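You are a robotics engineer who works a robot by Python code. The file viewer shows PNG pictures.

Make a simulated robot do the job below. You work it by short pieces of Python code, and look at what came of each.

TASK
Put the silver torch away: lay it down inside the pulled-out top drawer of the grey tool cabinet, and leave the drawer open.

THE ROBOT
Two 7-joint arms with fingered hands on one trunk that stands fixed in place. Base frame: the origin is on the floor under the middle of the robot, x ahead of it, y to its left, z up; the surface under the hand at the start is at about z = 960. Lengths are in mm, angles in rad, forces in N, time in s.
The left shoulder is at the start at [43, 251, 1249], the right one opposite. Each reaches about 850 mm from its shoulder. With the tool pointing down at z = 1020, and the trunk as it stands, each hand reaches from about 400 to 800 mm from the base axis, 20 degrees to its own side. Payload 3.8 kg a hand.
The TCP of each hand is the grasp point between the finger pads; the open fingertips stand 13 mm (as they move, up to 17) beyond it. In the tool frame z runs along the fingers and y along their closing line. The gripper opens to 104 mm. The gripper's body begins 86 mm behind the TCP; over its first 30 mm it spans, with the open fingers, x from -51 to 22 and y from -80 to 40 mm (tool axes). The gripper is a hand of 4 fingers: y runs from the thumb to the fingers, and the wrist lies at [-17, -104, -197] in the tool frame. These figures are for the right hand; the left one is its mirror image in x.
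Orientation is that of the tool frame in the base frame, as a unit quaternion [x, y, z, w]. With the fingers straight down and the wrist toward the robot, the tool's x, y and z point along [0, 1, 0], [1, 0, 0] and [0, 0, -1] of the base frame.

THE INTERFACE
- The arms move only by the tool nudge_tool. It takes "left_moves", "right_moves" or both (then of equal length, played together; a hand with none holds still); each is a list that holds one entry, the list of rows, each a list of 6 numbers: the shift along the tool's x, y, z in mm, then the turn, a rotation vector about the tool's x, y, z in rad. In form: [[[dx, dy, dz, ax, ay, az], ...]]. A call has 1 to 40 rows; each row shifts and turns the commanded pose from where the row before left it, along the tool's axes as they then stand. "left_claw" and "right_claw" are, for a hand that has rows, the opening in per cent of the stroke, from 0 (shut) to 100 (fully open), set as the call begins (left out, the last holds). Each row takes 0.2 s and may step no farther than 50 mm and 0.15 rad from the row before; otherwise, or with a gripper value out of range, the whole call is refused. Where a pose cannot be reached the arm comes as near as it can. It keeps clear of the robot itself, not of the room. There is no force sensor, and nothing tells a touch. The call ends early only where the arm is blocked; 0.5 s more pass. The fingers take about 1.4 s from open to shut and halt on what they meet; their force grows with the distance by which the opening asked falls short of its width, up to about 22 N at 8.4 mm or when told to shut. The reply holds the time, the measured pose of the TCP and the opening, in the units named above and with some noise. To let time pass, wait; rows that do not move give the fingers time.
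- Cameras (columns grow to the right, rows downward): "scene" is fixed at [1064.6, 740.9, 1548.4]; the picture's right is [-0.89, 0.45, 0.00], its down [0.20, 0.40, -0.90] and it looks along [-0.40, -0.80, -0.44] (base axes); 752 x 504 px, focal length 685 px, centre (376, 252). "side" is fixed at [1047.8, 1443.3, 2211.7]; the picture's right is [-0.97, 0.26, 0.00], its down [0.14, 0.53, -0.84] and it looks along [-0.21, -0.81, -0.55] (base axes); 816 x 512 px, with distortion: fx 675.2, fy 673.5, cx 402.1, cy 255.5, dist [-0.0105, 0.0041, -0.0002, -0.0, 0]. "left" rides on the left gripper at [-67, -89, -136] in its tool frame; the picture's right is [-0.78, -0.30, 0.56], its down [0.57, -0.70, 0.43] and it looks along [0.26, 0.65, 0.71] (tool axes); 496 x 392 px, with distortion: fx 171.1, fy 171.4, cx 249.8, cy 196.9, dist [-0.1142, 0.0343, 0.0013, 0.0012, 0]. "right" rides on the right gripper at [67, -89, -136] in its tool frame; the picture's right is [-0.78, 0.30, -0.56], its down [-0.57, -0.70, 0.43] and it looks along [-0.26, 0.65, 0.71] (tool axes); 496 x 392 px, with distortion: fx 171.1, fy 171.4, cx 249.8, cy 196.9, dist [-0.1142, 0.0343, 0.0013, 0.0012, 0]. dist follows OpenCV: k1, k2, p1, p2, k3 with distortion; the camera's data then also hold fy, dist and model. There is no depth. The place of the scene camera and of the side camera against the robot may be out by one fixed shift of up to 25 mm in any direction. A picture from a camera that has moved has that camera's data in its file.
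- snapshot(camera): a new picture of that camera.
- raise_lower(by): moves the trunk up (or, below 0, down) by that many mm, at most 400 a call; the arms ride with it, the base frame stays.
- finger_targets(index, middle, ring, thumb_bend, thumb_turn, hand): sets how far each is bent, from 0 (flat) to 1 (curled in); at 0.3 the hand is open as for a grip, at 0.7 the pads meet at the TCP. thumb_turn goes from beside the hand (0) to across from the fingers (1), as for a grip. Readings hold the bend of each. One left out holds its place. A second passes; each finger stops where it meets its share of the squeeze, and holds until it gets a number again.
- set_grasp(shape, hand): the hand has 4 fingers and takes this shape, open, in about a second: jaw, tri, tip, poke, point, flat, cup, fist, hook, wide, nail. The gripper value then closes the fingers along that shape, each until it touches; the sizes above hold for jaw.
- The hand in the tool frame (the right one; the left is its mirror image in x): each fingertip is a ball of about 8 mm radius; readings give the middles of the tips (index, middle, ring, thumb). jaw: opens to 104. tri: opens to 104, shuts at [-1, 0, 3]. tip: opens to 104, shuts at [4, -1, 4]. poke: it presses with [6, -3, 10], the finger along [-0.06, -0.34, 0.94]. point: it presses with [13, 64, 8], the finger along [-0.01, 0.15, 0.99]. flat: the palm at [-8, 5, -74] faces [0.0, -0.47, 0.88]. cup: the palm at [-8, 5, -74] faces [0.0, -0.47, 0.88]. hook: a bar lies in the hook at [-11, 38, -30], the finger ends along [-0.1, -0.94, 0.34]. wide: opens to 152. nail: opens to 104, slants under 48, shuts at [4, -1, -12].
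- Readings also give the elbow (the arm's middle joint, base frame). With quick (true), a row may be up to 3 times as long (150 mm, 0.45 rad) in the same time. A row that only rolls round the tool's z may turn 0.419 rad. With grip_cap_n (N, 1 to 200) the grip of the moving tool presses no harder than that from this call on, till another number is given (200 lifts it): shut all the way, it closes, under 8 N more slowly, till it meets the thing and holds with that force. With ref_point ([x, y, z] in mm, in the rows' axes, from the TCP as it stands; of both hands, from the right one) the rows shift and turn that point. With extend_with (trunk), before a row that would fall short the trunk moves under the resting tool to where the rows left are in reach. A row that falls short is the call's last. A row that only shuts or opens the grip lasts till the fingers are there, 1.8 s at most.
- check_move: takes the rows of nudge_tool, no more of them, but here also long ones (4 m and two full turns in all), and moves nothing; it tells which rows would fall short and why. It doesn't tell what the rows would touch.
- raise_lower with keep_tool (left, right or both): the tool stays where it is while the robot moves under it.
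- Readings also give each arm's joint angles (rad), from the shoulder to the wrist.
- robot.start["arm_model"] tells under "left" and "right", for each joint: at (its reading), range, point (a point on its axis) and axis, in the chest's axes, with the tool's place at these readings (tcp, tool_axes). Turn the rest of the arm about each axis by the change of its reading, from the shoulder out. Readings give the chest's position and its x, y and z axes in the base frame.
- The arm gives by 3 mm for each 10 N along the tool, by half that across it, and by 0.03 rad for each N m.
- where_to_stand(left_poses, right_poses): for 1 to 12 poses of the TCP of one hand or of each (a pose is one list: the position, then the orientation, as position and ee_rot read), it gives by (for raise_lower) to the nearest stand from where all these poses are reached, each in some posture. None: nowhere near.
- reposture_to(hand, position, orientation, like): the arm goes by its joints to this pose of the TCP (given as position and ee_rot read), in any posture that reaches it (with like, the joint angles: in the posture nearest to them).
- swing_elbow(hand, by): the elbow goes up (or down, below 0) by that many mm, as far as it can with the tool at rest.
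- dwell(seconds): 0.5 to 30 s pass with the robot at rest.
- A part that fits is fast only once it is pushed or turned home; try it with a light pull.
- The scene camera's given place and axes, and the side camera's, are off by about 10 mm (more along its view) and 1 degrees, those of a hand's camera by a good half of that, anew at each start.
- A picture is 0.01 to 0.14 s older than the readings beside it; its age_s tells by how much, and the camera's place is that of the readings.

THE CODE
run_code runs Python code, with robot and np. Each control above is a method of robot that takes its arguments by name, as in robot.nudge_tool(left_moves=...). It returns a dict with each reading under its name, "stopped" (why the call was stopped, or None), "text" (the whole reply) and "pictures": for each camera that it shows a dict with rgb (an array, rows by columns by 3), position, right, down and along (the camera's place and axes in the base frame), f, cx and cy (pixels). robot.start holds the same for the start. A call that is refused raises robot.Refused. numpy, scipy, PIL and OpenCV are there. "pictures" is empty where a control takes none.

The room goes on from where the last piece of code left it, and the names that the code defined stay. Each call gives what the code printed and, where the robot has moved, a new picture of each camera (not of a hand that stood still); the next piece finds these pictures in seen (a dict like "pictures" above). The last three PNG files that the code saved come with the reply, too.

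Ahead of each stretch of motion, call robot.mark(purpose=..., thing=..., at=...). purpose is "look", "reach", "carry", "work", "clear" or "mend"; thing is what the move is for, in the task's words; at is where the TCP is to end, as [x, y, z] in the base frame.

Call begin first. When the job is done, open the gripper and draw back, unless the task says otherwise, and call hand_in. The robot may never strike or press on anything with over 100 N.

Request:
begin()

```text
The code runs in /workdir/runs/start0.
time_s: 0.0
left_position: [517.7, -57.9, 1206.0]
left_ee_rot: [0.708, 0.707, 0.0, -0.001]
left_width: 103.6
left_shape: jaw
left_bend: [0.3, 0.3, 0.3, 0.3, 0.98]
left_fingertips: [[-11.3, 59.3, 2.9], [10.4, 60.0, 3.1], [34.9, 60.0, 0.1], [0.1, -60.3, 0.8]]
left_joint angles: [1.962, 0.091, -1.48, 1.511, -1.892, 1.609, -1.74]
left_elbow: [349.6, 248.2, 1354.6]
right_position: [388.0, -456.0, 1181.0]
right_ee_rot: [0.707, 0.707, -0.001, -0.001]
right_width: 103.6
right_shape: jaw
right_bend: [0.3, 0.3, 0.3, 0.3, 0.98]
right_fingertips: [[12.0, 58.6, 3.3], [-11.1, 59.7, 4.3], [-35.1, 59.4, 0.6], [0.0, -59.5, 1.2]]
right_joint angles: [0.044, 1.351, 0.656, 2.149, -1.728, 1.646, -2.704]
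right_elbow: [64.8, -569.4, 1198.3]
trunk travel left (down, up): [-400.0, 356.0]
chest position: [25.6, -1.5, 1249.0]
chest axes: [[0.9979, 0.0001, -0.0653], [0.0, 1.0, 0.0017], [0.0653, -0.0016, 0.9979]]
at 0 s; pictures: scene, right, left, side
```

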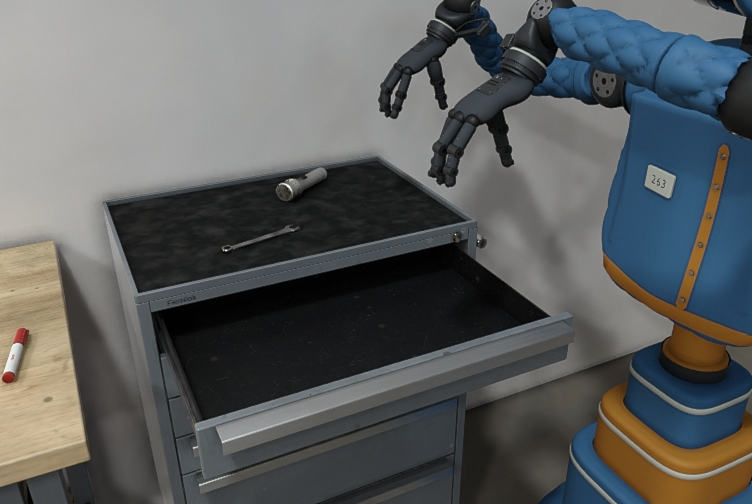

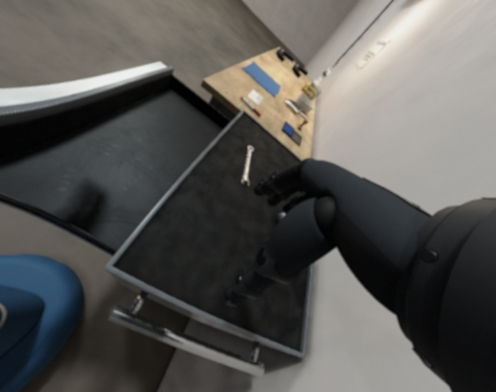

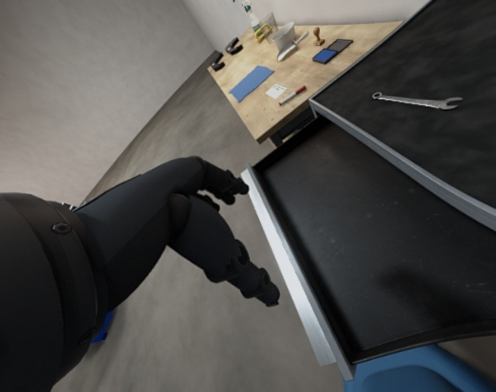

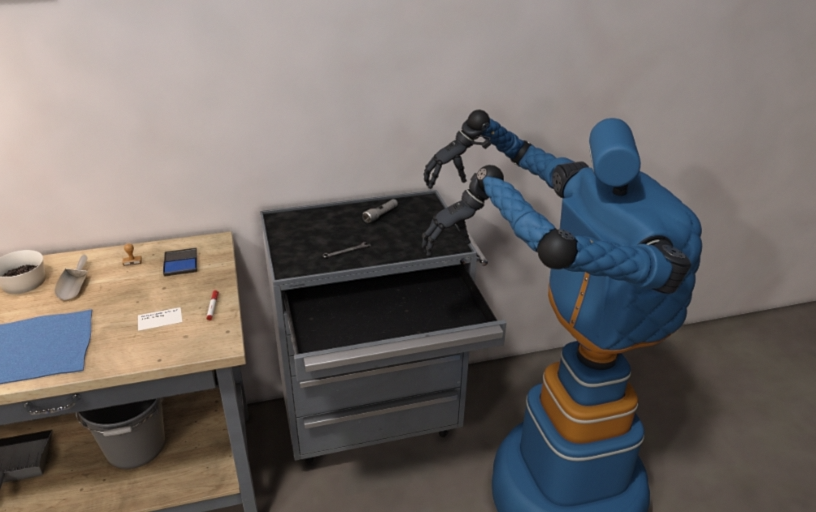

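```python
from PIL import Image
import cv2
P=robot.start['pictures']
for k,v in P.items():
    print(k,{a:(np.round(b,4).tolist() if a!='rgb' and not isinstance(b,str) else (b.shape if a=='rgb' else b)) for a,b in v.items()})
print(robot.start.keys())
print(robot.start['arm_model'])
def crop(p,box,s,name,gain=1):
    im=Image.fromarray(np.clip(p['rgb'].astype(float)*gain,0,255).astype(np.uint8)).crop(box)
    im=im.resize((im.width*s,im.height*s),Image.BICUBIC); im.save(name)
crop(P['scene'],(250,145,360,225),9,'a.png',1.3)
crop(P['side'],(340,180,420,240),12,'b.png',1.3)
crop(P['scene'],(80,130,600,504),2,'c.png',1.5)
```

```text
scene {'position': [1064.6, 740.9, 1548.4], 'right': [-0.8933, 0.4495, 0.0], 'down': [0.1998, 0.397, -0.8958], 'along': [-0.4027, -0.8002, -0.4444], 'f': 684.6, 'cx': 376.0, 'cy': 252.0, 'age_s': 0.086, 'rgb': (504, 752, 3)}
right {'position': [298.3, -388.2, 1318.6], 'right': [0.2973, -0.7754, 0.557], 'down': [-0.7015, -0.5732, -0.4236], 'along': [0.6478, -0.2648, -0.7144], 'f': 171.1, 'cx': 249.8, 'cy': 196.9, 'fy': 171.4, 'dist': [-0.1142, 0.0343, 0.0013, 0.0012, 0.0], 'model': 'radial', 'age_s': 0.025, 'rgb': (392, 496, 3)}
left {'position': [429.0, -125.1, 1343.5], 'right': [-0.2968, -0.7754, -0.5574], 'down': [-0.702, 0.5729, -0.4232], 'along': [0.6475, 0.2657, -0.7143], 'f': 171.1, 'cx': 249.8, 'cy': 196.9, 'fy': 171.4, 'dist': [-0.1142, 0.0343, 0.0013, 0.0012, 0.0], 'model': 'radial', 'age_s': 0.03, 'rgb': (392, 496, 3)}
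side {'position': [1047.8, 1443.3, 2211.7], 'right': [-0.9667, 0.256, 0.0], 'down': [0.1397, 0.5274, -0.838], 'along': [-0.2146, -0.8101, -0.5456], 'f': 675.2, 'cx': 402.1, 'cy': 255.5, 'fy': 673.5, 'dist': [-0.0105, 0.0041, -0.0002, -0.0, 0.0], 'model': 'radial', 'age_s': 0.095, 'rgb': (512, 816, 3)}
dict_keys(['stopped', 'text', 'time_s', 'left_position', 'left_ee_rot', 'left_width', 'left_shape', 'left_bend', 'left_fingertips', 'left_joint angles', 'left_elbow', 'right_position', 'right_ee_rot', 'right_width', 'right_shape', 'right_bend', 'right_fingertips', 'right_joint angles', 'right_elbow', 'trunk travel left (down, up)', 'chest position', 'chest axes', 'pictures', 'arm_model'])
{'left': {'at': [1.9621, 0.09006, -1.48021, 1.51215, -1.89141, 1.60972, -1.73992], 'range': [[-1.15192, 2.96706], [-0.40143, 2.56563], [-2.56563, 2.56563], [0.03491, 2.51327], [-2.86234, 2.86234], [-2.00713, 2.00713], [-3.00197, 3.00197]], 'point': [[16.5, 183.7, 0.4], [16.5, 252.7, 0.3], [105.4, 261.5, 37.3], [314.4, 252.6, 127.1], [351.1, 163.2, 151.6], [371.7, -36.1, 180.3], [407.7, -36.2, 138.7]], 'axis': [[-0.0001, -1.0, 0.0016], [-0.384, 0.0016, 0.9233], [-0.9196, -0.0905, -0.3823], [0.3899, -0.0916, -0.9163], [-0.1017, 0.9847, -0.1417], [0.7457, 0.1697, 0.6443], [-0.6541, 0.0018, 0.7564]], 'slides': [False, False, False, False, False, False, False], 'tcp': [489.1, -53.3, -8.7], 'tool_axes': [[0.0001, 1.0, -0.0023], [0.9977, 0.0001, 0.0671], [0.0671, -0.0023, -0.9977]]}, 'right': {'at': [0.04451, 1.35176, 0.65537, 2.1492, -1.72735, 1.64637, -2.70439], 'range': [[-1.15192, 2.96706], [-0.40143, 2.56563], [-2.56563, 2.56563], [0.03491, 2.51327], [-2.86234, 2.86234], [-2.00713, 2.00713], [-3.00197, 3.00197]], 'point': [[16.5, -179.6, 1.0], [16.4, -248.6, 1.1], [17.4, -343.0, -19.7], [42.3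, -567.3, -49.7], [115.3, -553.2, 16.8], [243.6, -467.5, 147.7], [279.6, -467.6, 106.1]], 'axis': [[-0.0001, -1.0, 0.0016], [-0.9989, 0.0, -0.0472], [0.0102, -0.9765, -0.2155], [-0.6453, -0.171, 0.7445], [0.634, 0.4237, 0.6469], [-0.3202, 0.9053, -0.2791], [0.654, -0.0019, -0.7565]], 'slides': [False, False, False, False, False, False, False], 'tcp': [361.0, -451.2, -41.4], 'tool_axes': [[0.0002, 1.0, -0.0024], [0.9978, 0.0, 0.067], [0.067, -0.0024, -0.9978]]}}
at 0 s; pictures: a.png, b.png, c.png
```

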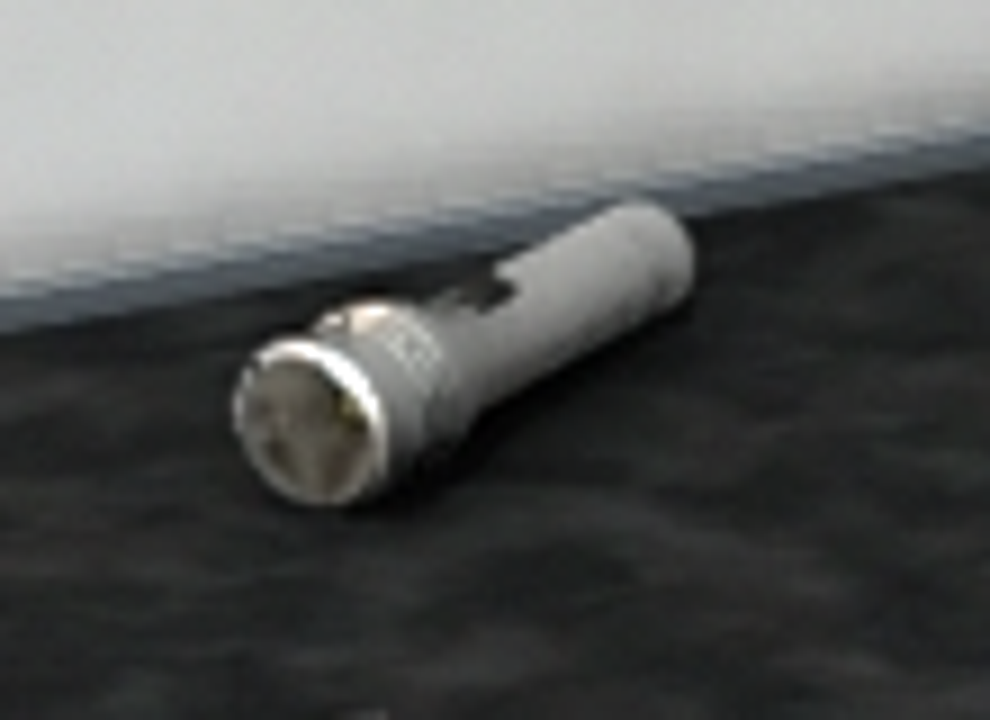

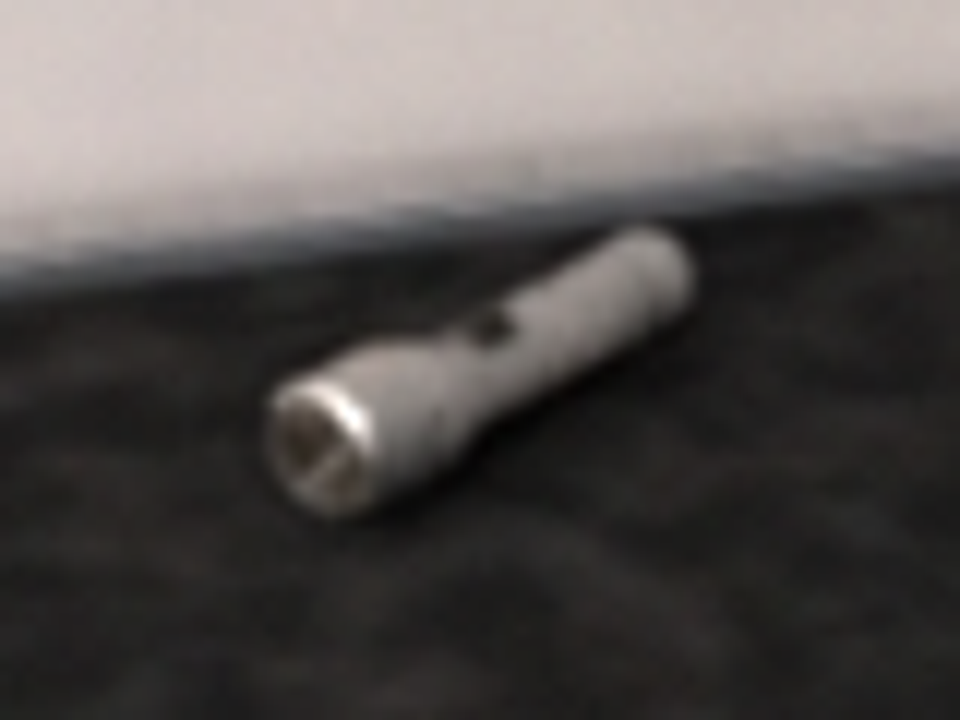

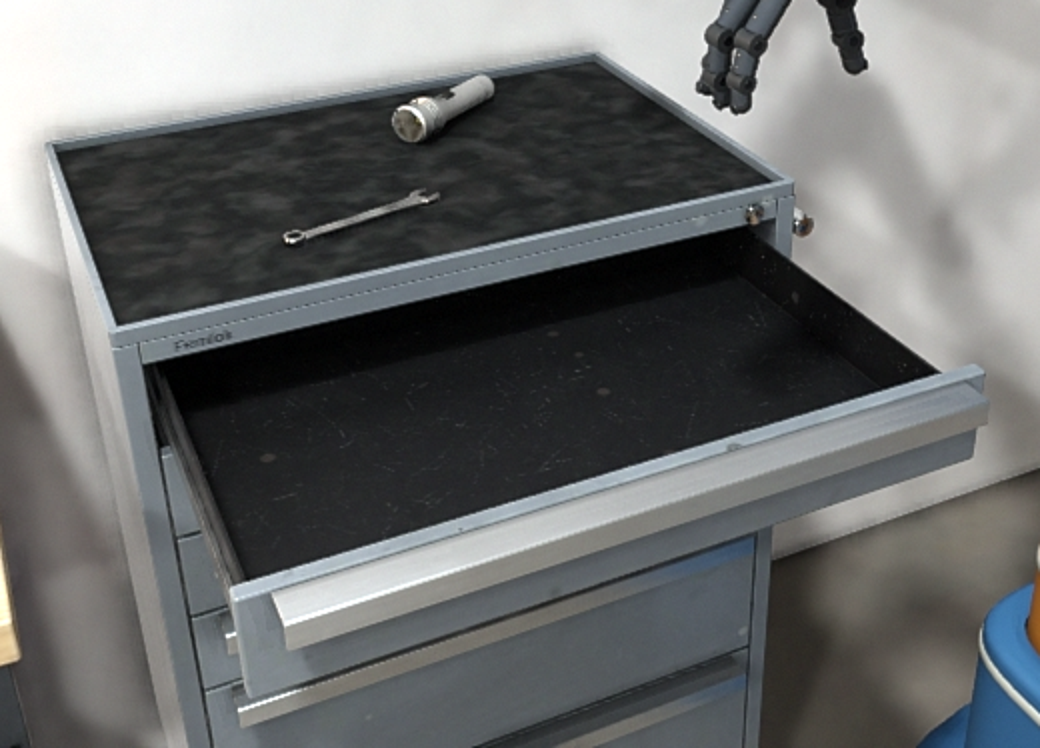

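```python
def cropg(p,box,s,name,gamma=1.0,grid=None):
    a=(255*(p['rgb']/255.)**gamma).astype(np.uint8)
    im=Image.fromarray(a).crop(box)
    im=im.resize((im.width*s,im.height*s),Image.BICUBIC)
    if grid:
        from PIL import ImageDraw
        d=ImageDraw.Draw(im)
        for x in range((box[0]//grid+1)*grid,box[2],grid):
            X=(x-box[0]+.5)*s; d.line([(X,0),(X,8)],fill=(255,255,0)); d.text((X+2,8),str(x),fill=(255,255,0))
        for y in range((box[1]//grid+1)*grid,box[3],grid):
            Y=(y-box[1]+.5)*s; d.line([(0,Y),(8,Y)],fill=(255,255,0)); d.text((10,Y-5),str(y),fill=(255,255,0))
    im.save(name)
cropg(P['side'],(250,100,530,400),4,'a.png',0.7,20)
cropg(P['right'],(0,40,340,392),3,'b.png',0.7,20)
cropg(P['left'],(200,0,496,392),3,'c.png',0.7,20)
```

```text
at 0 s; pictures: a.png, b.png, c.png
```

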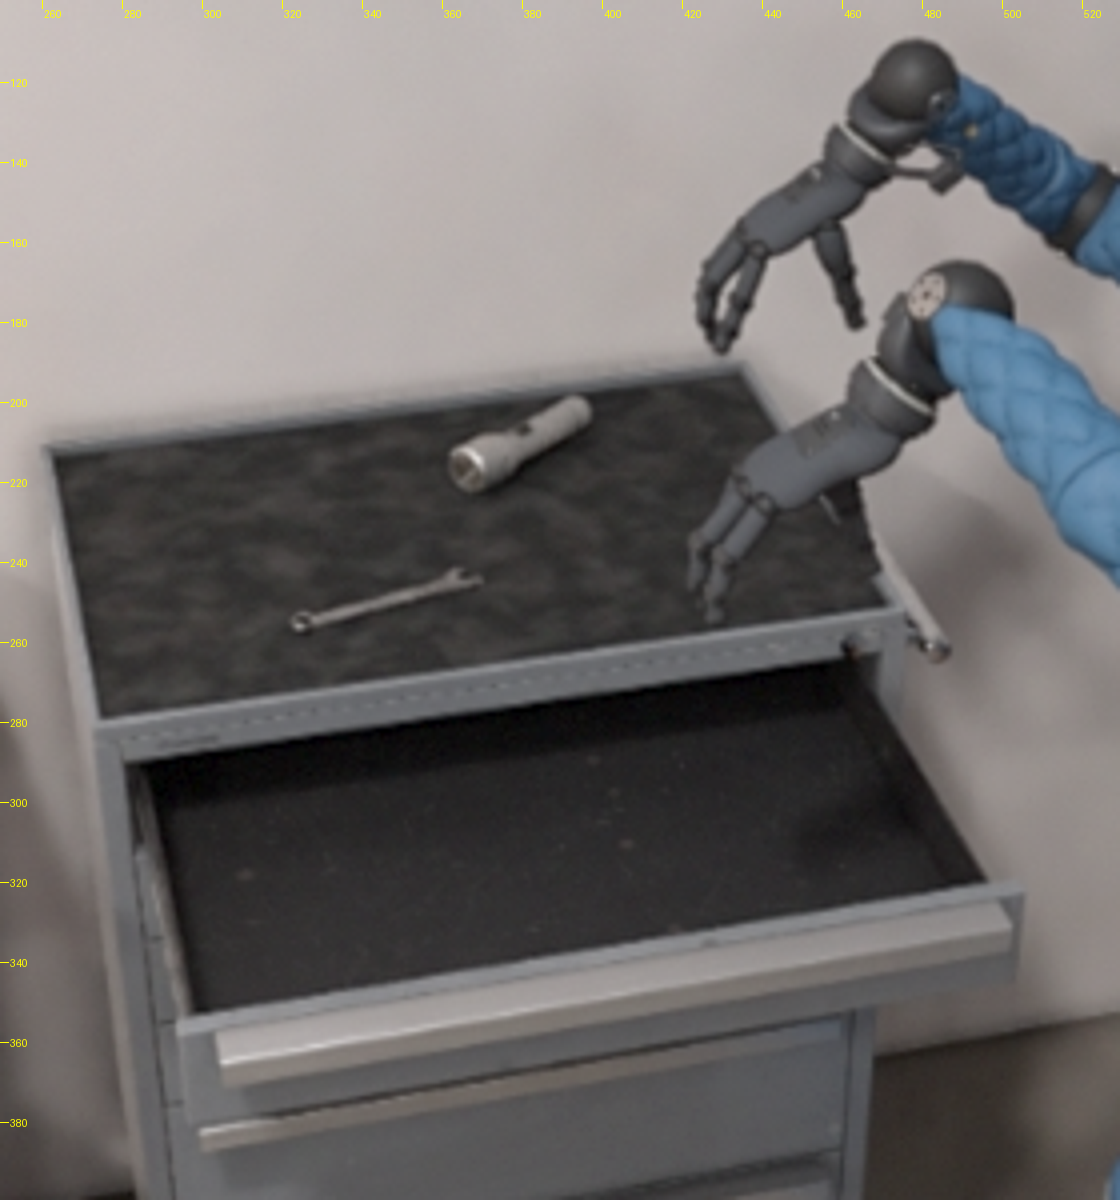

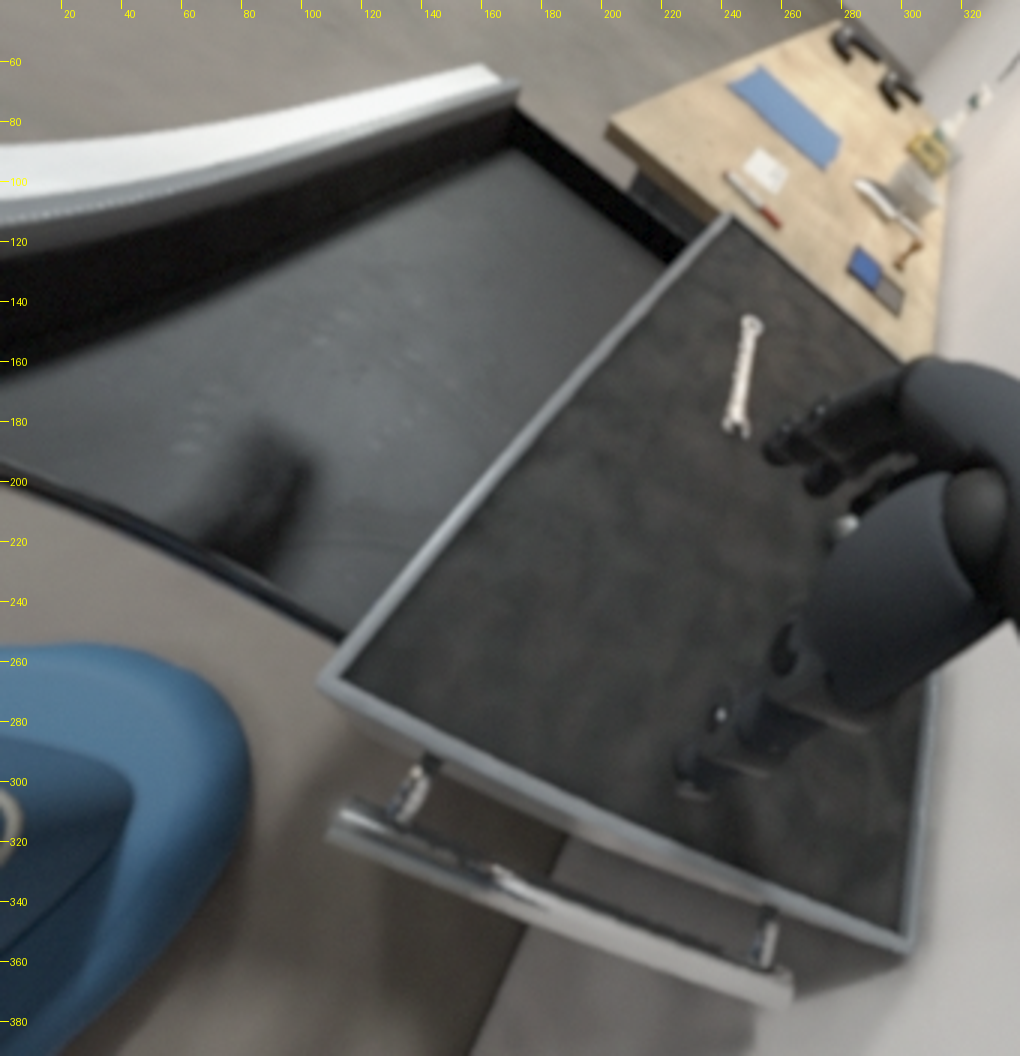

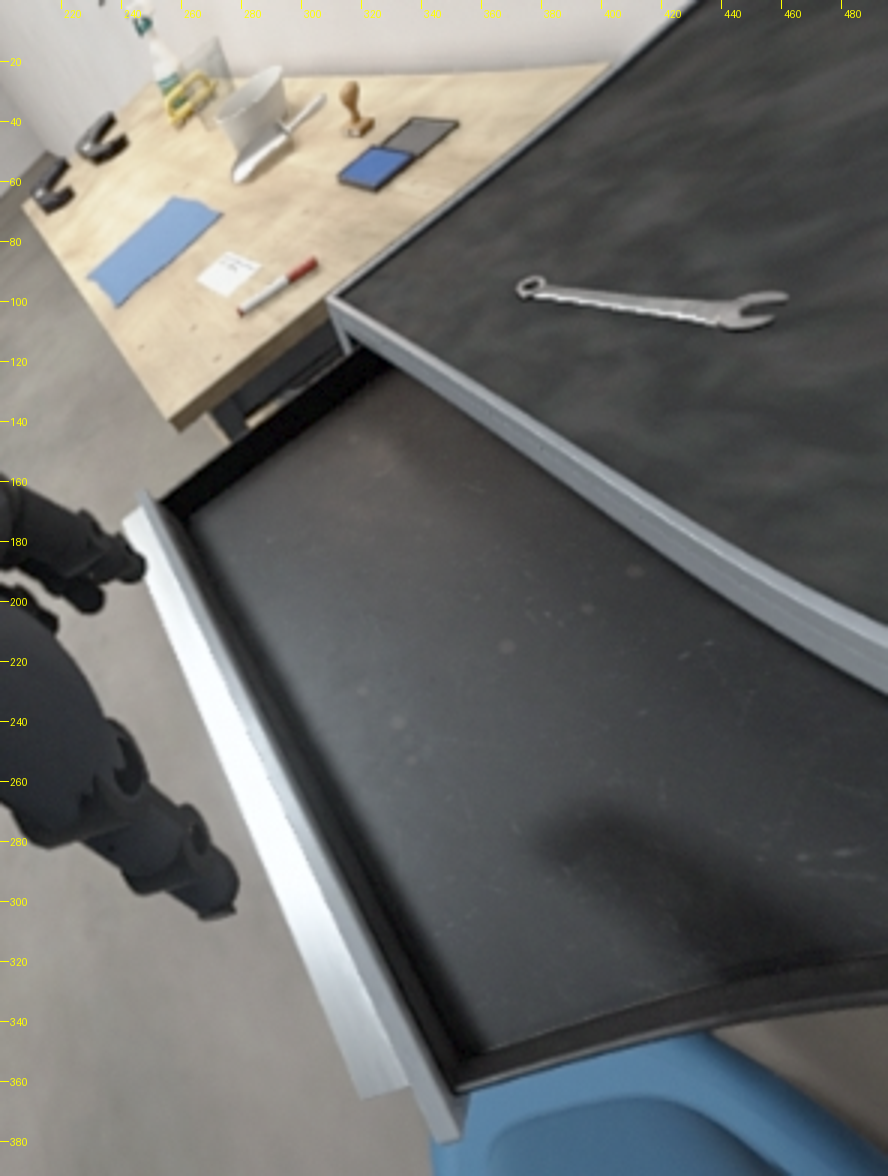

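```python
from scipy.spatial.transform import Rotation as Rot
from scipy.optimize import least_squares
def camR(p): 
    R=np.array([p['right'],p['down'],p['along']],float)
    u,s,vt=np.linalg.svd(R); return u@vt
def proj(p,X,d=None):
    X=np.atleast_2d(np.array(X,float)); R=camR(p); c=np.array(p['position'],float)
    if d is not None:
        R=Rot.from_rotvec(d[3:6]).as_matrix()@R; c=c+d[:3]
    q=(X-c)@R.T; x=q[:,0]/q[:,2]; y=q[:,1]/q[:,2]
    k=p.get('dist',[0]*5); r2=x*x+y*y
    rad=1+k[0]*r2+k[1]*r2**2+k[4]*r2**3
    xd=x*rad+2*k[2]*x*y+k[3]*(r2+2*x*x); yd=y*rad+k[2]*(r2+2*y*y)+2*k[3]*x*y
    return np.c_[p['f']*xd+p['cx'],p.get('fy',p['f'])*yd+p['cy']]
def tips(r,h):
    R=Rot.from_quat(r[h+'_ee_rot']).as_matrix()
    return np.array(r[h+'_position'])+np.array(r[h+'_fingertips'])@R.T
from PIL import ImageDraw
def over(p,box,s,name,pts=(),d=None,gamma=0.7,lines=()):
    a=(255*(p['rgb']/255.)**gamma).astype(np.uint8)
    im=Image.fromarray(a).crop(box); im=im.resize((im.width*s,im.height*s),Image.BICUBIC)
    D=ImageDraw.Draw(im)
    f=lambda u:((u[0]-box[0]+.5)*s,(u[1]-box[1]+.5)*s)
    if len(pts):
        for u in proj(p,pts,d):
            X,Y=f(u); D.ellipse([X-3,Y-3,X+3,Y+3],outline=(255,0,0))
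    for L in lines:
        D.line([f(u) for u in proj(p,L,d)],fill=(0,255,0))
    im.save(name)
T=np.r_[tips(robot.start,'left'),tips(robot.start,'right')]
print(T)
over(P['scene'],(360,40,540,240),6,'a.png',T)
over(P['side'],(410,150,490,270),9,'b.png',T)
over(P['scene'],(90,190,330,450),4,'c.png',T)
```

```text
[[ 576.9798025   -69.27963249 1203.00017001]
 [ 577.71021162  -47.58038165 1202.82982997]
 [ 577.7491023   -23.08467387 1205.86442843]
 [ 457.39913197  -57.71369934 1205.28543263]
 [ 446.59043033 -444.         1177.53424267]
 [ 447.68759708 -467.1        1176.53113494]
 [ 447.39806502 -491.1        1180.23196879]
 [ 328.49684345 -456.         1179.9683213 ]]
at 0 s; pictures: a.png, b.png, c.png
```

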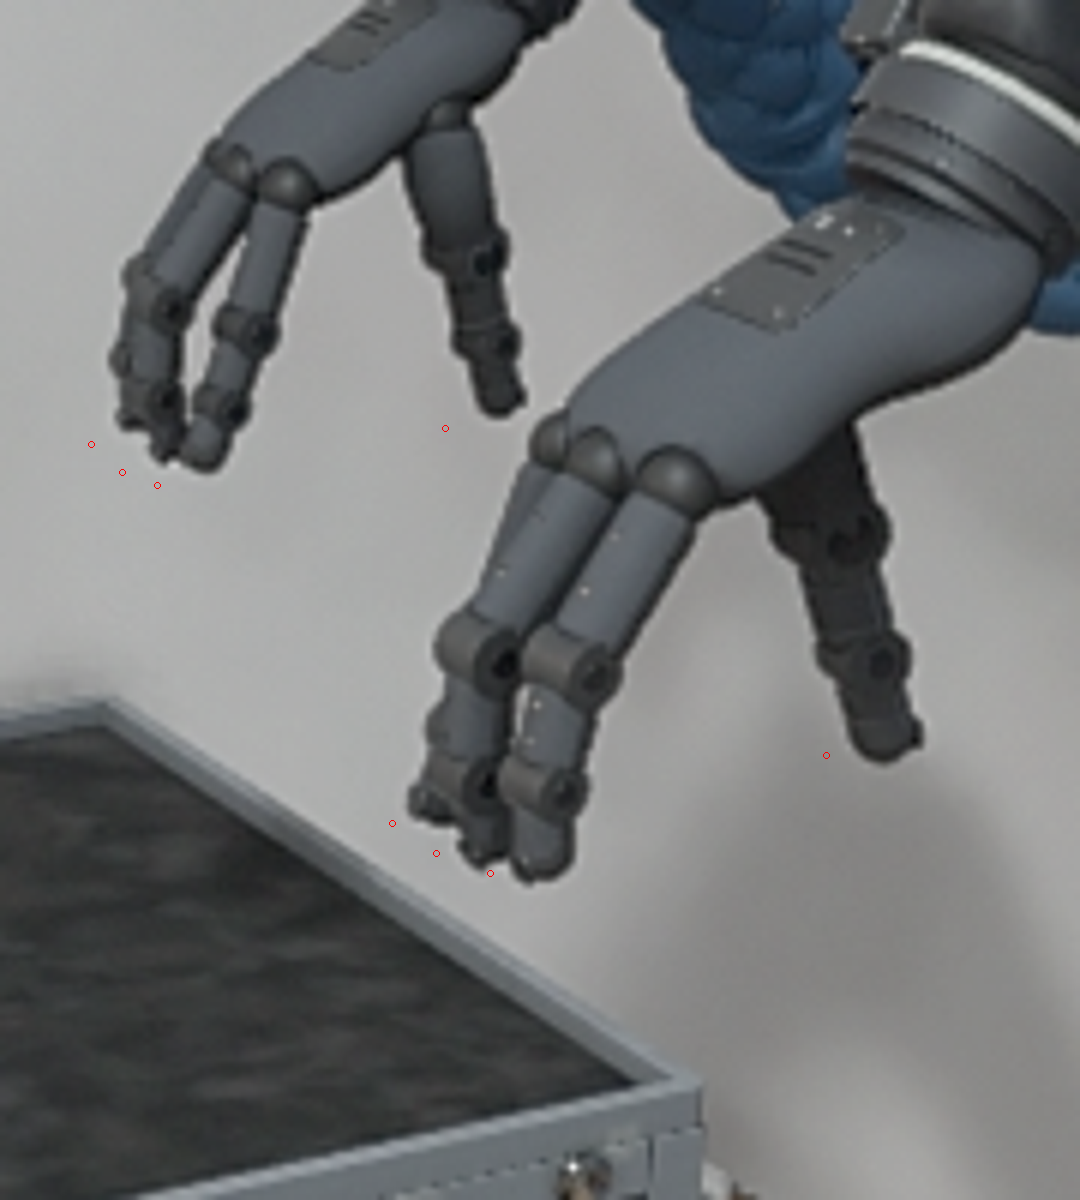

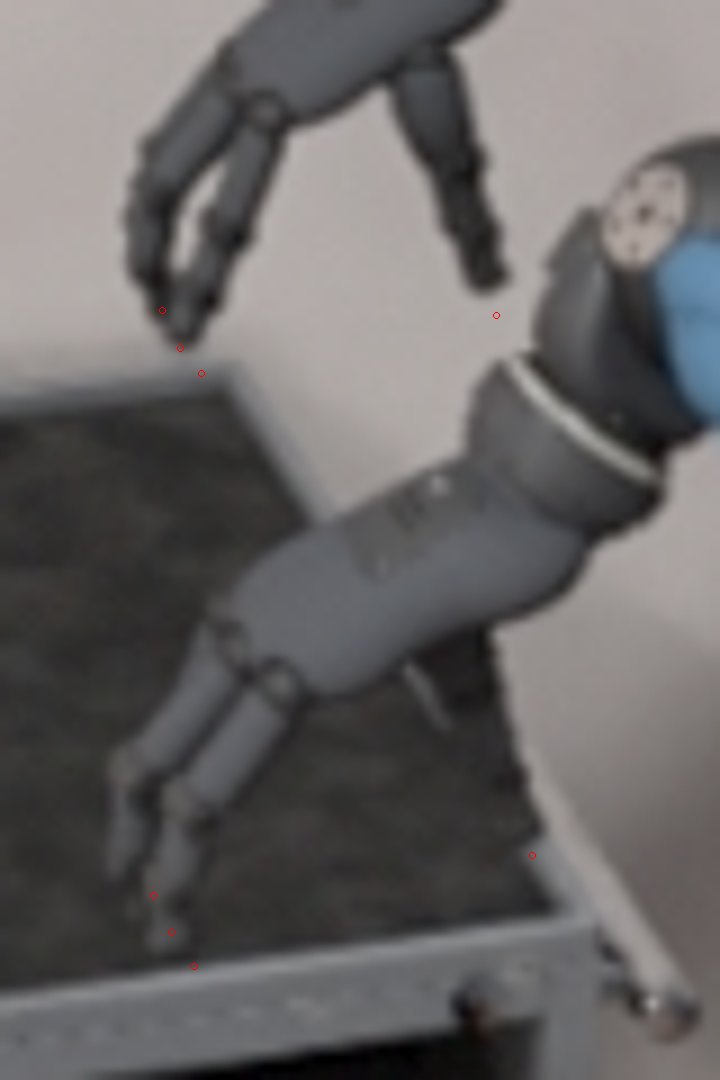

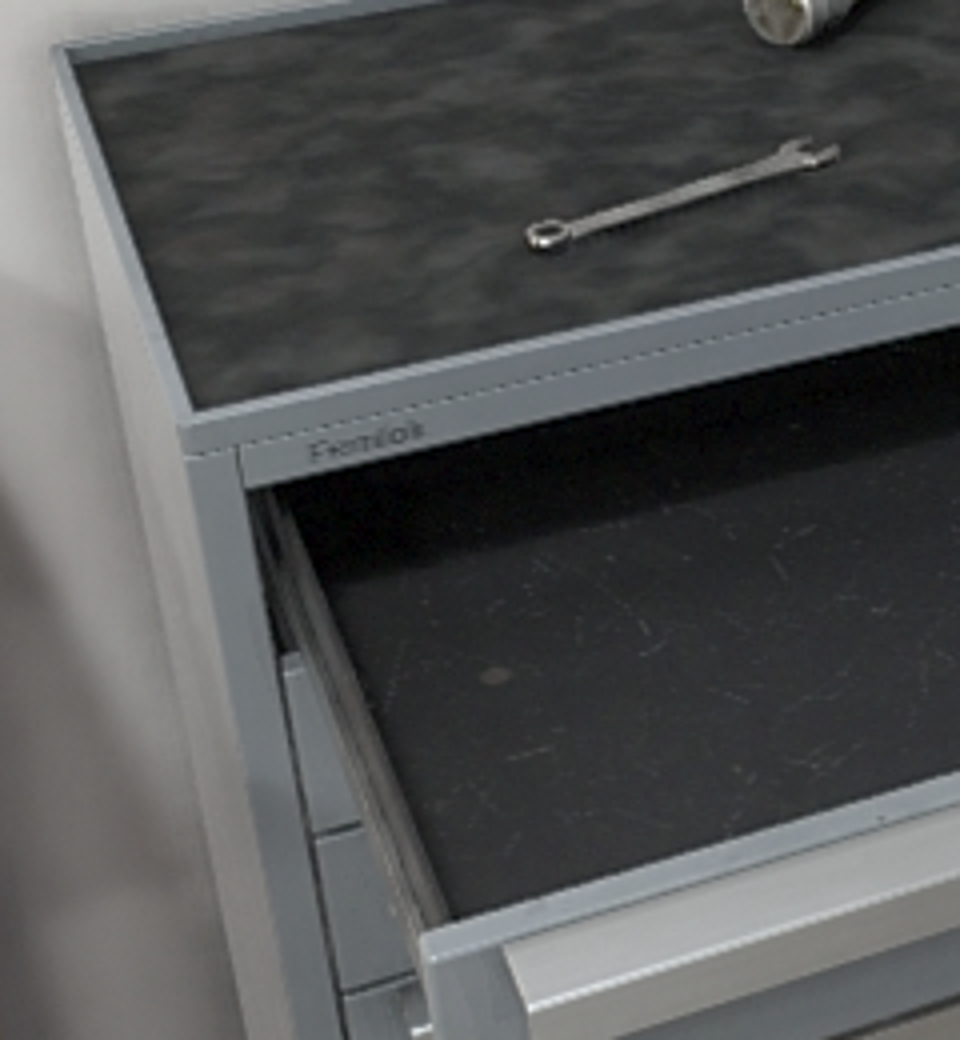

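```python
def px(box,s): return lambda X,Y:(box[0]+X/s-.5,box[1]+Y/s-.5)
sc2=px((80,130),2); sc6=px((360,40),6); sc4=px((90,190),4); sc9=px((250,145),9)
sd4=px((250,100),4); sd9=px((410,150),9); sd12=px((340,180),12)
r3=px((0,40),3); l3=px((200,0),3)
obs={
'A':{'scene':sc4(179,426),'side':sd4(96,724),'right':r3(730,211),'left':l3(326,298)},
'B':{'scene':sc6(699,1084),'side':sd9(596,915),'right':r3(317,682)},
'C':{'scene':sc6(108,697),'side':sd9(235,362),'right':r3(912,950)},
'D':{'scene':sc4(52,46),'side':sd4(43,447)},
'ring':{'scene':sc4(548,232),'side':sd4(302,622),'right':r3(752,326),'left':l3(531,287)},
'jaw':{'scene':sc4(803,153),'side':sd4(462,577),'right':r3(737,425),'left':l3(742,311)},
'E':{'scene':sc4(419,933),'side':sd4(177,1020),'right':r3(520,85),'left':l3(146,490)},
'F':{'scene':sc2(985,372),'side':sd4(1025,891),'left':l3(440,1143)},
's1':{'scene':sc2(603,392),'side':sd4(627,843),'left':l3(507,647)},
's2':{'scene':sc4(495,676),'side':sd4(246,875)},
's3':{'scene':sc2(553,333),'side':sd4(594,760),'left':l3(636,571)},
's4':{'scene':sc2(579,354),'side':sd4(614,792),'left':l3(587,608)},
'fc':{'right':r3(515,150),'left':l3(190,517)},
'lens':{'scene':sc9(308,424),'side':sd12(320,450)},
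'tail':{'scene':sc9(648,253),'side':sd12(652,272)},
'sw':{'scene':sc9(485,290),'side':sd12(490,327)},
'mcap':{'scene':(23.5,331),'side':(215.5,292.5),'right':r3(778,224),'left':l3(315,263)},
'mtip':{'scene':(8,379),'side':(209.5,318),'right':r3(727,175),'left':l3(240,312)},
}
known=[('scene',T[0],sc6(435,800)),('scene',T[1],sc6(485,842)),('scene',T[2],sc6(543,855)),('scene',T[3],sc6(882,735)),
('scene',T[4],sc6(205,450)),('scene',T[5],sc6(168,443)),('scene',T[6],sc6(138,412)),('scene',T[7],sc6(498,397)),
('side',T[4],sd9(185,327)),('side',T[7],sd9(484,275)),('side',T[2],sd9(168,930)),
('right',T[4],r3(778,452)),('right',T[5],r3(820,482)),('right',T[7],r3(695,778)),
('left',T[0],l3(130,567)),('left',T[1],l3(88,598)),('left',T[3],l3(214,895))]
cams=['scene','side','left','right']; names=list(obs)
def unpack(x): return {c:x[6*i:6*i+6] for i,c in enumerate(cams)},{n:x[24+3*i:27+3*i] for i,n in enumerate(names)}
def res(x,verbose=False):
    d,X=unpack(x); r=[]
    for c in cams:
        sp,sr=((15,0.015) if c in('scene','side') else (4,0.009))
        r+=list(d[c][:3]/sp)+list(d[c][3:]/sr)
    for n in names:
        for c,u in obs[n].items():
            e=proj(P[c],X[n],d[c])[0]-u; r+=list(e/0.8)
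            if verbose: print(n,c,e.round(1),end='; ')
    for c,Xk,u in known:
        e=proj(P[c],Xk,d[c])[0]-u; r+=list(e/1.2)
        if verbose: print(c,e.round(1),end='; ')
    z=[X[n][2] for n in 'ABCD']; r+=list((np.array(z)-np.mean(z))/1.)
    z=[X[n][2] for n in ['s1','s2','s3','s4','fc']]; r+=list((np.array(z)-np.mean(z))/1.)
    r+=[(X['E'][2]-X['F'][2]),X['ring'][2]-X['jaw'][2]]
    r+=list((X['A']-X['B']+X['C']-X['D'])/1.)
    return np.array(r)
x0=np.r_[np.zeros(24),np.tile([600,-350,950.],len(names))]
sol=least_squares(res,x0,x_scale=np.r_[np.tile([1,1,1,.001,.001,.001],4),np.ones(3*len(names))],loss='soft_l1')
dcam,X=unpack(sol.x); res(sol.x,True); print()
for c in cams: print(c,dcam[c].round(4))
for n in names: print(n,X[n].round(1))
```

```text
A scene [ 0.4 -0.5]; A side [-0.7  0.6]; A right [ 0.4 -0.7]; A left [ 0.1 -0.2]; B scene [-1.   0.1]; B side [-0.3  0.5]; B right [-0.5  0.3]; C scene [ 0.1 -0.1]; C side [-0.2  0.1]; C right [0.2 0.1]; D scene [0.1 0.4]; D side [0.  0.1]; ring scene [-0.2  0.8]; ring side [0.3 0. ]; ring right [-0.   0.4]; ring left [ 0.1 -0. ]; jaw scene [ 0.4 -0.4]; jaw side [-0.2  0.1]; jaw right [-0.  -0.7]; jaw left [ 0.  -0.3]; E scene [0.1 0.2]; E side [ 0.4 -0.3]; E right [ 0.4 -0.2]; E left [-0.4 -0.5]; F scene [-0.4  0.5]; F side [-0.1 -0.2]; F left [-0.1  0.3]; s1 scene [ 0.  -0.1]; s1 side [0.1 0. ]; s1 left [-0.1 -0.1]; s2 scene [ 0. -0.]; s2 side [-0.1  0. ]; s3 scene [-0.   0.1]; s3 side [-0.  -0.3]; s3 left [-0.   0.1]; s4 scene [-0.2  0.3]; s4 side [ 0.2 -0.2]; s4 left [0.1 0.1]; fc right [-0.2 -0.3]; fc left [ 0.3 -0.2]; lens scene [-0. -0.]; lens side [0. 0.]; tail scene [-0.1 -0.1]; tail side [0.2 0.1]; sw scene [-0.1 -0. ]; sw side [0.1 0.1]; mcap scene [-0.1  0.4]; mcap side [ 0.5 -0.5]; mcap right [0.3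 0.4]; mcap left [-0.8 -0.2]; mtip scene [ 0.  -0.3]; mtip side [-0.4  0. ]; mtip right [-0.4  0.2]; mtip left [0.  0.6]; scene [1.  0.4]; scene [-0.  -1.6]; scene [-0.5 -0.1]; scene [ 0.3 -0.7]; scene [0.2 0.5]; scene [ 0.5 -0.6]; scene [ 0.3 -0.1]; scene [ 0.1 -0.6]; side [-0.1  0.1]; side [-0.1 -0.6]; side [0.4 0.1]; right [-0.6  0.6]; right [-0.8  0.9]; right [ 1.3 -2.7]; left [0.1 1.2]; left [0.9 0.5]; left [-0.5 -1.5]; 
scene [-1.23328e+01 -1.38569e+01 -2.92200e-01  1.09000e-02  1.53000e-02
 -1.00000e-03]
side [-1.25974e+01 -1.81889e+01 -4.04100e+00  1.04000e-02 -0.00000e+00
  2.50000e-03]
left [ 2.839  -0.1718  1.4549 -0.0043 -0.0053  0.0068]
right [ 4.0789e+00  1.8542e+00  1.0384e+00 -1.8000e-03  9.7000e-03 -5.4000e-03]
A [ 987.6 -334.7  968.9]
B [ 316.1 -333.4  969.1]
C [ 316.5 -785.7  969.2]
D [ 988.  -787.2  969.2]
ring [ 803.8 -443.   966.6]
jaw [ 662.4 -478.2  966.1]
E [963.3 -23.  929.3]
F [336.5  -6.3 929.5]
s1 [ 582.3 -229.8  852.3]
s2 [ 886.  -266.4  852.4]
s3 [ 579.7 -347.1  852.3]
s4 [ 574.4 -298.9  852.5]
fc [949.3 -44.4 852.3]
lens [ 625.8 -622.2  985.1]
tail [ 499.7 -715.6  977.2]
sw [ 563.5 -664.7  994.8]
mcap [1167.4 -402.4  911. ]
mtip [1192.9 -280.   905. ]
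at 0 s; pictures: none, as the robot has not moved
```

```python
def ray(p,u,d=None):
    R=camR(p); c=np.array(p['position'],float)
    if d is not None: R=Rot.from_rotvec(d[3:6]).as_matrix()@R; c=c+d[:3]
    K=np.array([[p['f'],0,p['cx']],[0,p.get('fy',p['f']),p['cy']],[0,0,1.]])
    n=cv2.undistortPointsIter(np.array([[u]],float),K,np.array(p.get('dist',[0]*5),float),None,None,(3,100,1e-9))[0,0]
    v=R.T@np.r_[n,1]; return c,v/np.linalg.norm(v)
def onz(p,u,z,d=None):
    c,v=ray(p,u,d); return c+v*(z-c[2])/v[2]
def circ(c,a,r,n=60):
    e1=np.cross(a,[0,0,1]); e1/=np.linalg.norm(e1); e2=np.cross(e1,a)
    t=np.linspace(0,2*np.pi,n); return c+r*(np.outer(np.cos(t),e1)+np.outer(np.sin(t),e2))
def polyd(poly,u): return cv2.pointPolygonTest(cv2.convexHull(poly.astype(np.float32)),(float(u[0]),float(u[1])),True)
sil={'scene':{'lens':[sc9(*q) for q in [(233,415),(325,505),(297,338),(388,435),(255,475),(360,375)]],
 'body':[sc9(*q) for q in [(510,260),(560,235),(615,206),(495,400),(560,365),(640,323),(680,300),(695,260),(682,225),(645,201)]]},
 'side':{'lens':[sd12(*q) for q in [(265,430),(335,518),(310,378),(378,460)]],
 'body':[sd12(*q) for q in [(520,295),(600,245),(500,415),(600,352),(660,318),(697,270),(650,225)]]}}
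def tres(x,zm):
    L=x[:3]; Tl=x[3:6]; a=(L-Tl)/np.linalg.norm(L-Tl); r=[]
    for c in sil:
        pl=proj(P[c],circ(L,a,x[6],200),dcam[c]); pb=proj(P[c],np.r_[circ(Tl,a,x[7],200),circ(L,a,x[7],200)],dcam[c])
        r+=[polyd((pl-pl.mean(0))*50,(np.array(u)-pl.mean(0))*50)/50/0.4 for u in sil[c]['lens']]
        r+=[polyd((pb-pb.mean(0))*50,(np.array(u)-pb.mean(0))*50)/50/0.4 for u in sil[c]['body']]
    if zm: r+=[(L[2]-x[6]-zm)/.7,(Tl[2]-x[7]-zm)/.7]
    return np.array(r)
for zm in [None,960,962,963]:
    s=least_squares(tres,np.r_[X['lens'],X['tail'],20,15],args=(zm,),diff_step=1e-4)
    a=s.x[:3]-s.x[3:6]
    print(zm,s.x.round(1),'len',np.linalg.norm(a).round(1),'yaw',np.degrees(np.arctan2(a[1],a[0])).round(1),'cost',round(s.cost,2))
    if zm==962: tm=s.x
def tlines(tm):
    L=tm[:3];Tl=tm[3:6];a=(L-Tl)/np.linalg.norm(L-Tl)
    return [circ(L,a,tm[6]),circ(L-30*a,a,tm[6]),circ(L-50*a,a,tm[7]),circ(Tl,a,tm[7]),np.array([L,Tl])]
over(P['scene'],(250,145,360,225),9,'a.png',d=dcam['scene'],lines=tlines(tm))
over(P['side'],(340,180,420,240),12,'b.png',d=dcam['side'],lines=tlines(tm))
over(P['right'],(240,170,330,270),9,'c.png',d=dcam['right'],lines=tlines(tm))
```

```text
None [ 625.3 -623.1  984.7  494.5 -730.3  970.3   21.6   15. ] len 169.8 yaw 39.3 cost 4.08
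960 [ 623.9 -627.3  982.5  497.1 -721.6  974.4   22.3   14.8] len 158.2 yaw 36.6 cost 6.41
962 [ 625.  -623.6  984.3  498.4 -717.7  976.2   22.2   14.7] len 157.9 yaw 36.6 cost 7.67
963 [ 625.6 -621.8  985.1  499.1 -715.8  977.    22.1   14.7] len 157.8 yaw 36.6 cost 8.8
at 0 s; pictures: a.png, b.png, c.png
```

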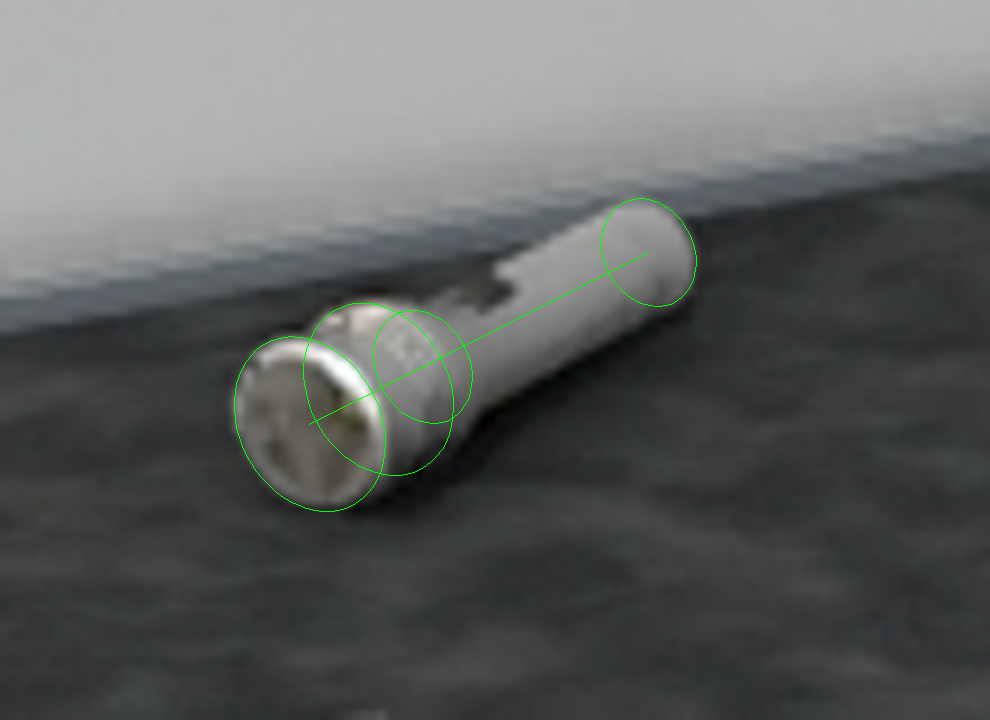

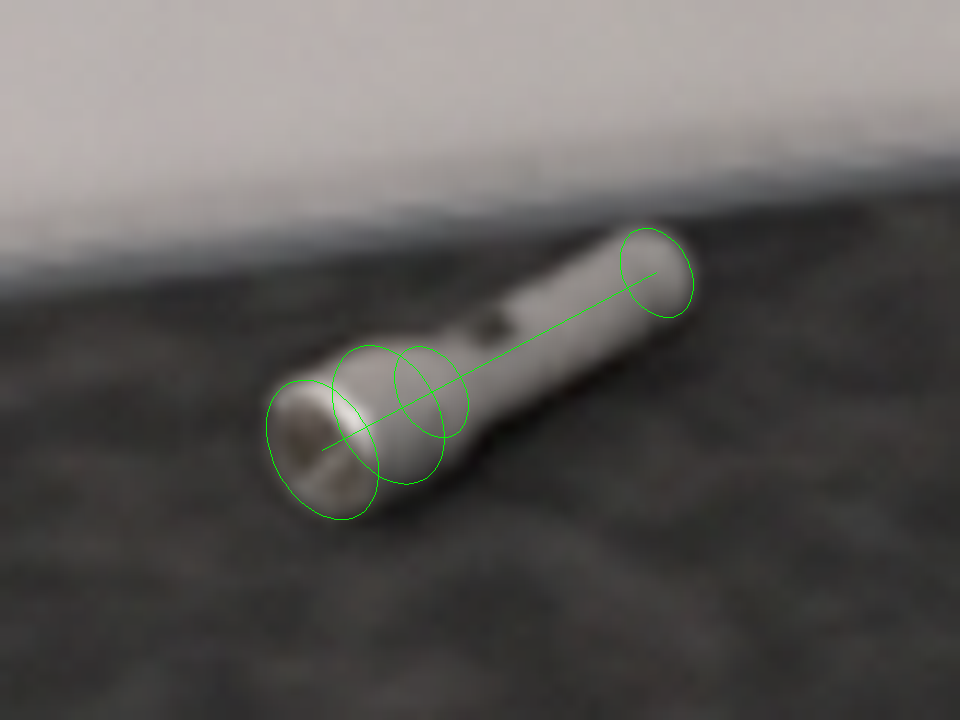

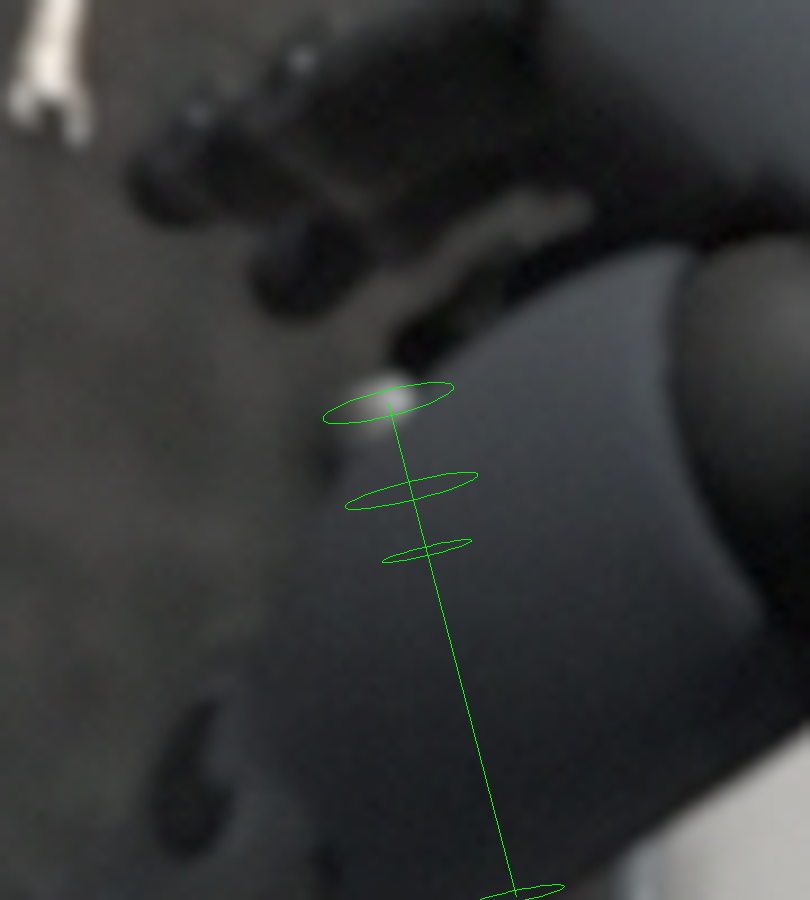

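```python
R0=np.array([[0,1,0],[1,0,0],[0,0,-1.]]).T
def Ryaw(deg): return Rot.from_euler('z',deg,degrees=True)*Rot.from_matrix(R0)
def pose(r,h='right'): return np.array(r[h+'_position'],float),Rot.from_quat(r[h+'_ee_rot'])
def rows_from(p,R,poses):
    rows=[]
    for q,S in poses:
        rows.append(list(np.round(R.inv().apply(q-p),3))+list(np.round((R.inv()*S).as_rotvec(),5))); p,R=q,S
    return [[float(v) for v in r] for r in rows]
def ease(n):
    t=np.arange(1,n+1)/n; return 0.25*t+0.75*(3*t*t-2*t**3)
def slerp(A,B,s): return A*Rot.from_rotvec((A.inv()*B).as_rotvec()*s)
def bez(cp,s):
    cp=[np.array(c,float) for c in cp]
    while len(cp)>1: cp=[a*(1-s)+b*s for a,b in zip(cp[:-1],cp[1:])]
    return cp[0]
def path(cp,A,B,n):
    ss=np.linspace(0,1,400); pts=np.array([bez(cp,s) for s in ss]); L=np.r_[0,np.cumsum(np.linalg.norm(np.diff(pts,axis=0),axis=1))]
    return [(bez(cp,np.interp(e*L[-1],L,ss)),slerp(A,B,e)) for e in ease(n)]
def mx(rows):
    r=np.array(rows); return np.linalg.norm(r[:,:3],axis=1).max().round(1),np.linalg.norm(r[:,3:],axis=1).max().round(3)
p0,Rs=pose(robot.start)
G=np.array([561,-672,981.]); RG=Ryaw(-53.4)
pre=G+[0,0,60]
seg1=path([p0,[540,-645,1140],pre],Rs,RG,10)
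seg2=path([pre,G],RG,RG,4)
for yaw,Dp in [(0,[640,-190,873]),(-25,[620,-190,873]),(-53.4,[620,-190,873])]:
    Dp=np.array(Dp,float); RD=Ryaw(yaw)
    seg3=path([G,G+[0,0,130],Dp+[0,-60,260],Dp+[0,0,30]],RG,RD,18)
    seg4=path([Dp+[0,0,30],Dp],RD,RD,3)
    rows=rows_from(p0,Rs,seg1+seg2+seg3+seg4); print(mx(rows))
    print(robot.check_move(right_moves=[rows])['text'])
```

```text
(np.float64(46.0), np.float64(0.127))
every row is in reach
right fingertips at the last pose, as now bent (base frame): [[698.0, -176.0, 873.0], [699.0, -199.0, 872.0], [698.0, -223.0, 876.0], [579.0, -188.0, 874.0]]
(np.float64(45.8), np.float64(0.127))
every row is in reach
right fingertips at the last pose, as now bent (base frame): [[678.0, -202.0, 873.0], [669.0, -223.0, 872.0], [658.0, -244.0, 876.0], [565.0, -162.0, 874.0]]
(np.float64(45.8), np.float64(0.127))
every row is in reach
right fingertips at the last pose, as now bent (base frame): [[664.0, -228.0, 873.0], [646.0, -243.0, 872.0], [627.0, -256.0, 875.0], [584.0, -140.0, 874.0]]
at 0 s; pictures: scene, side
```

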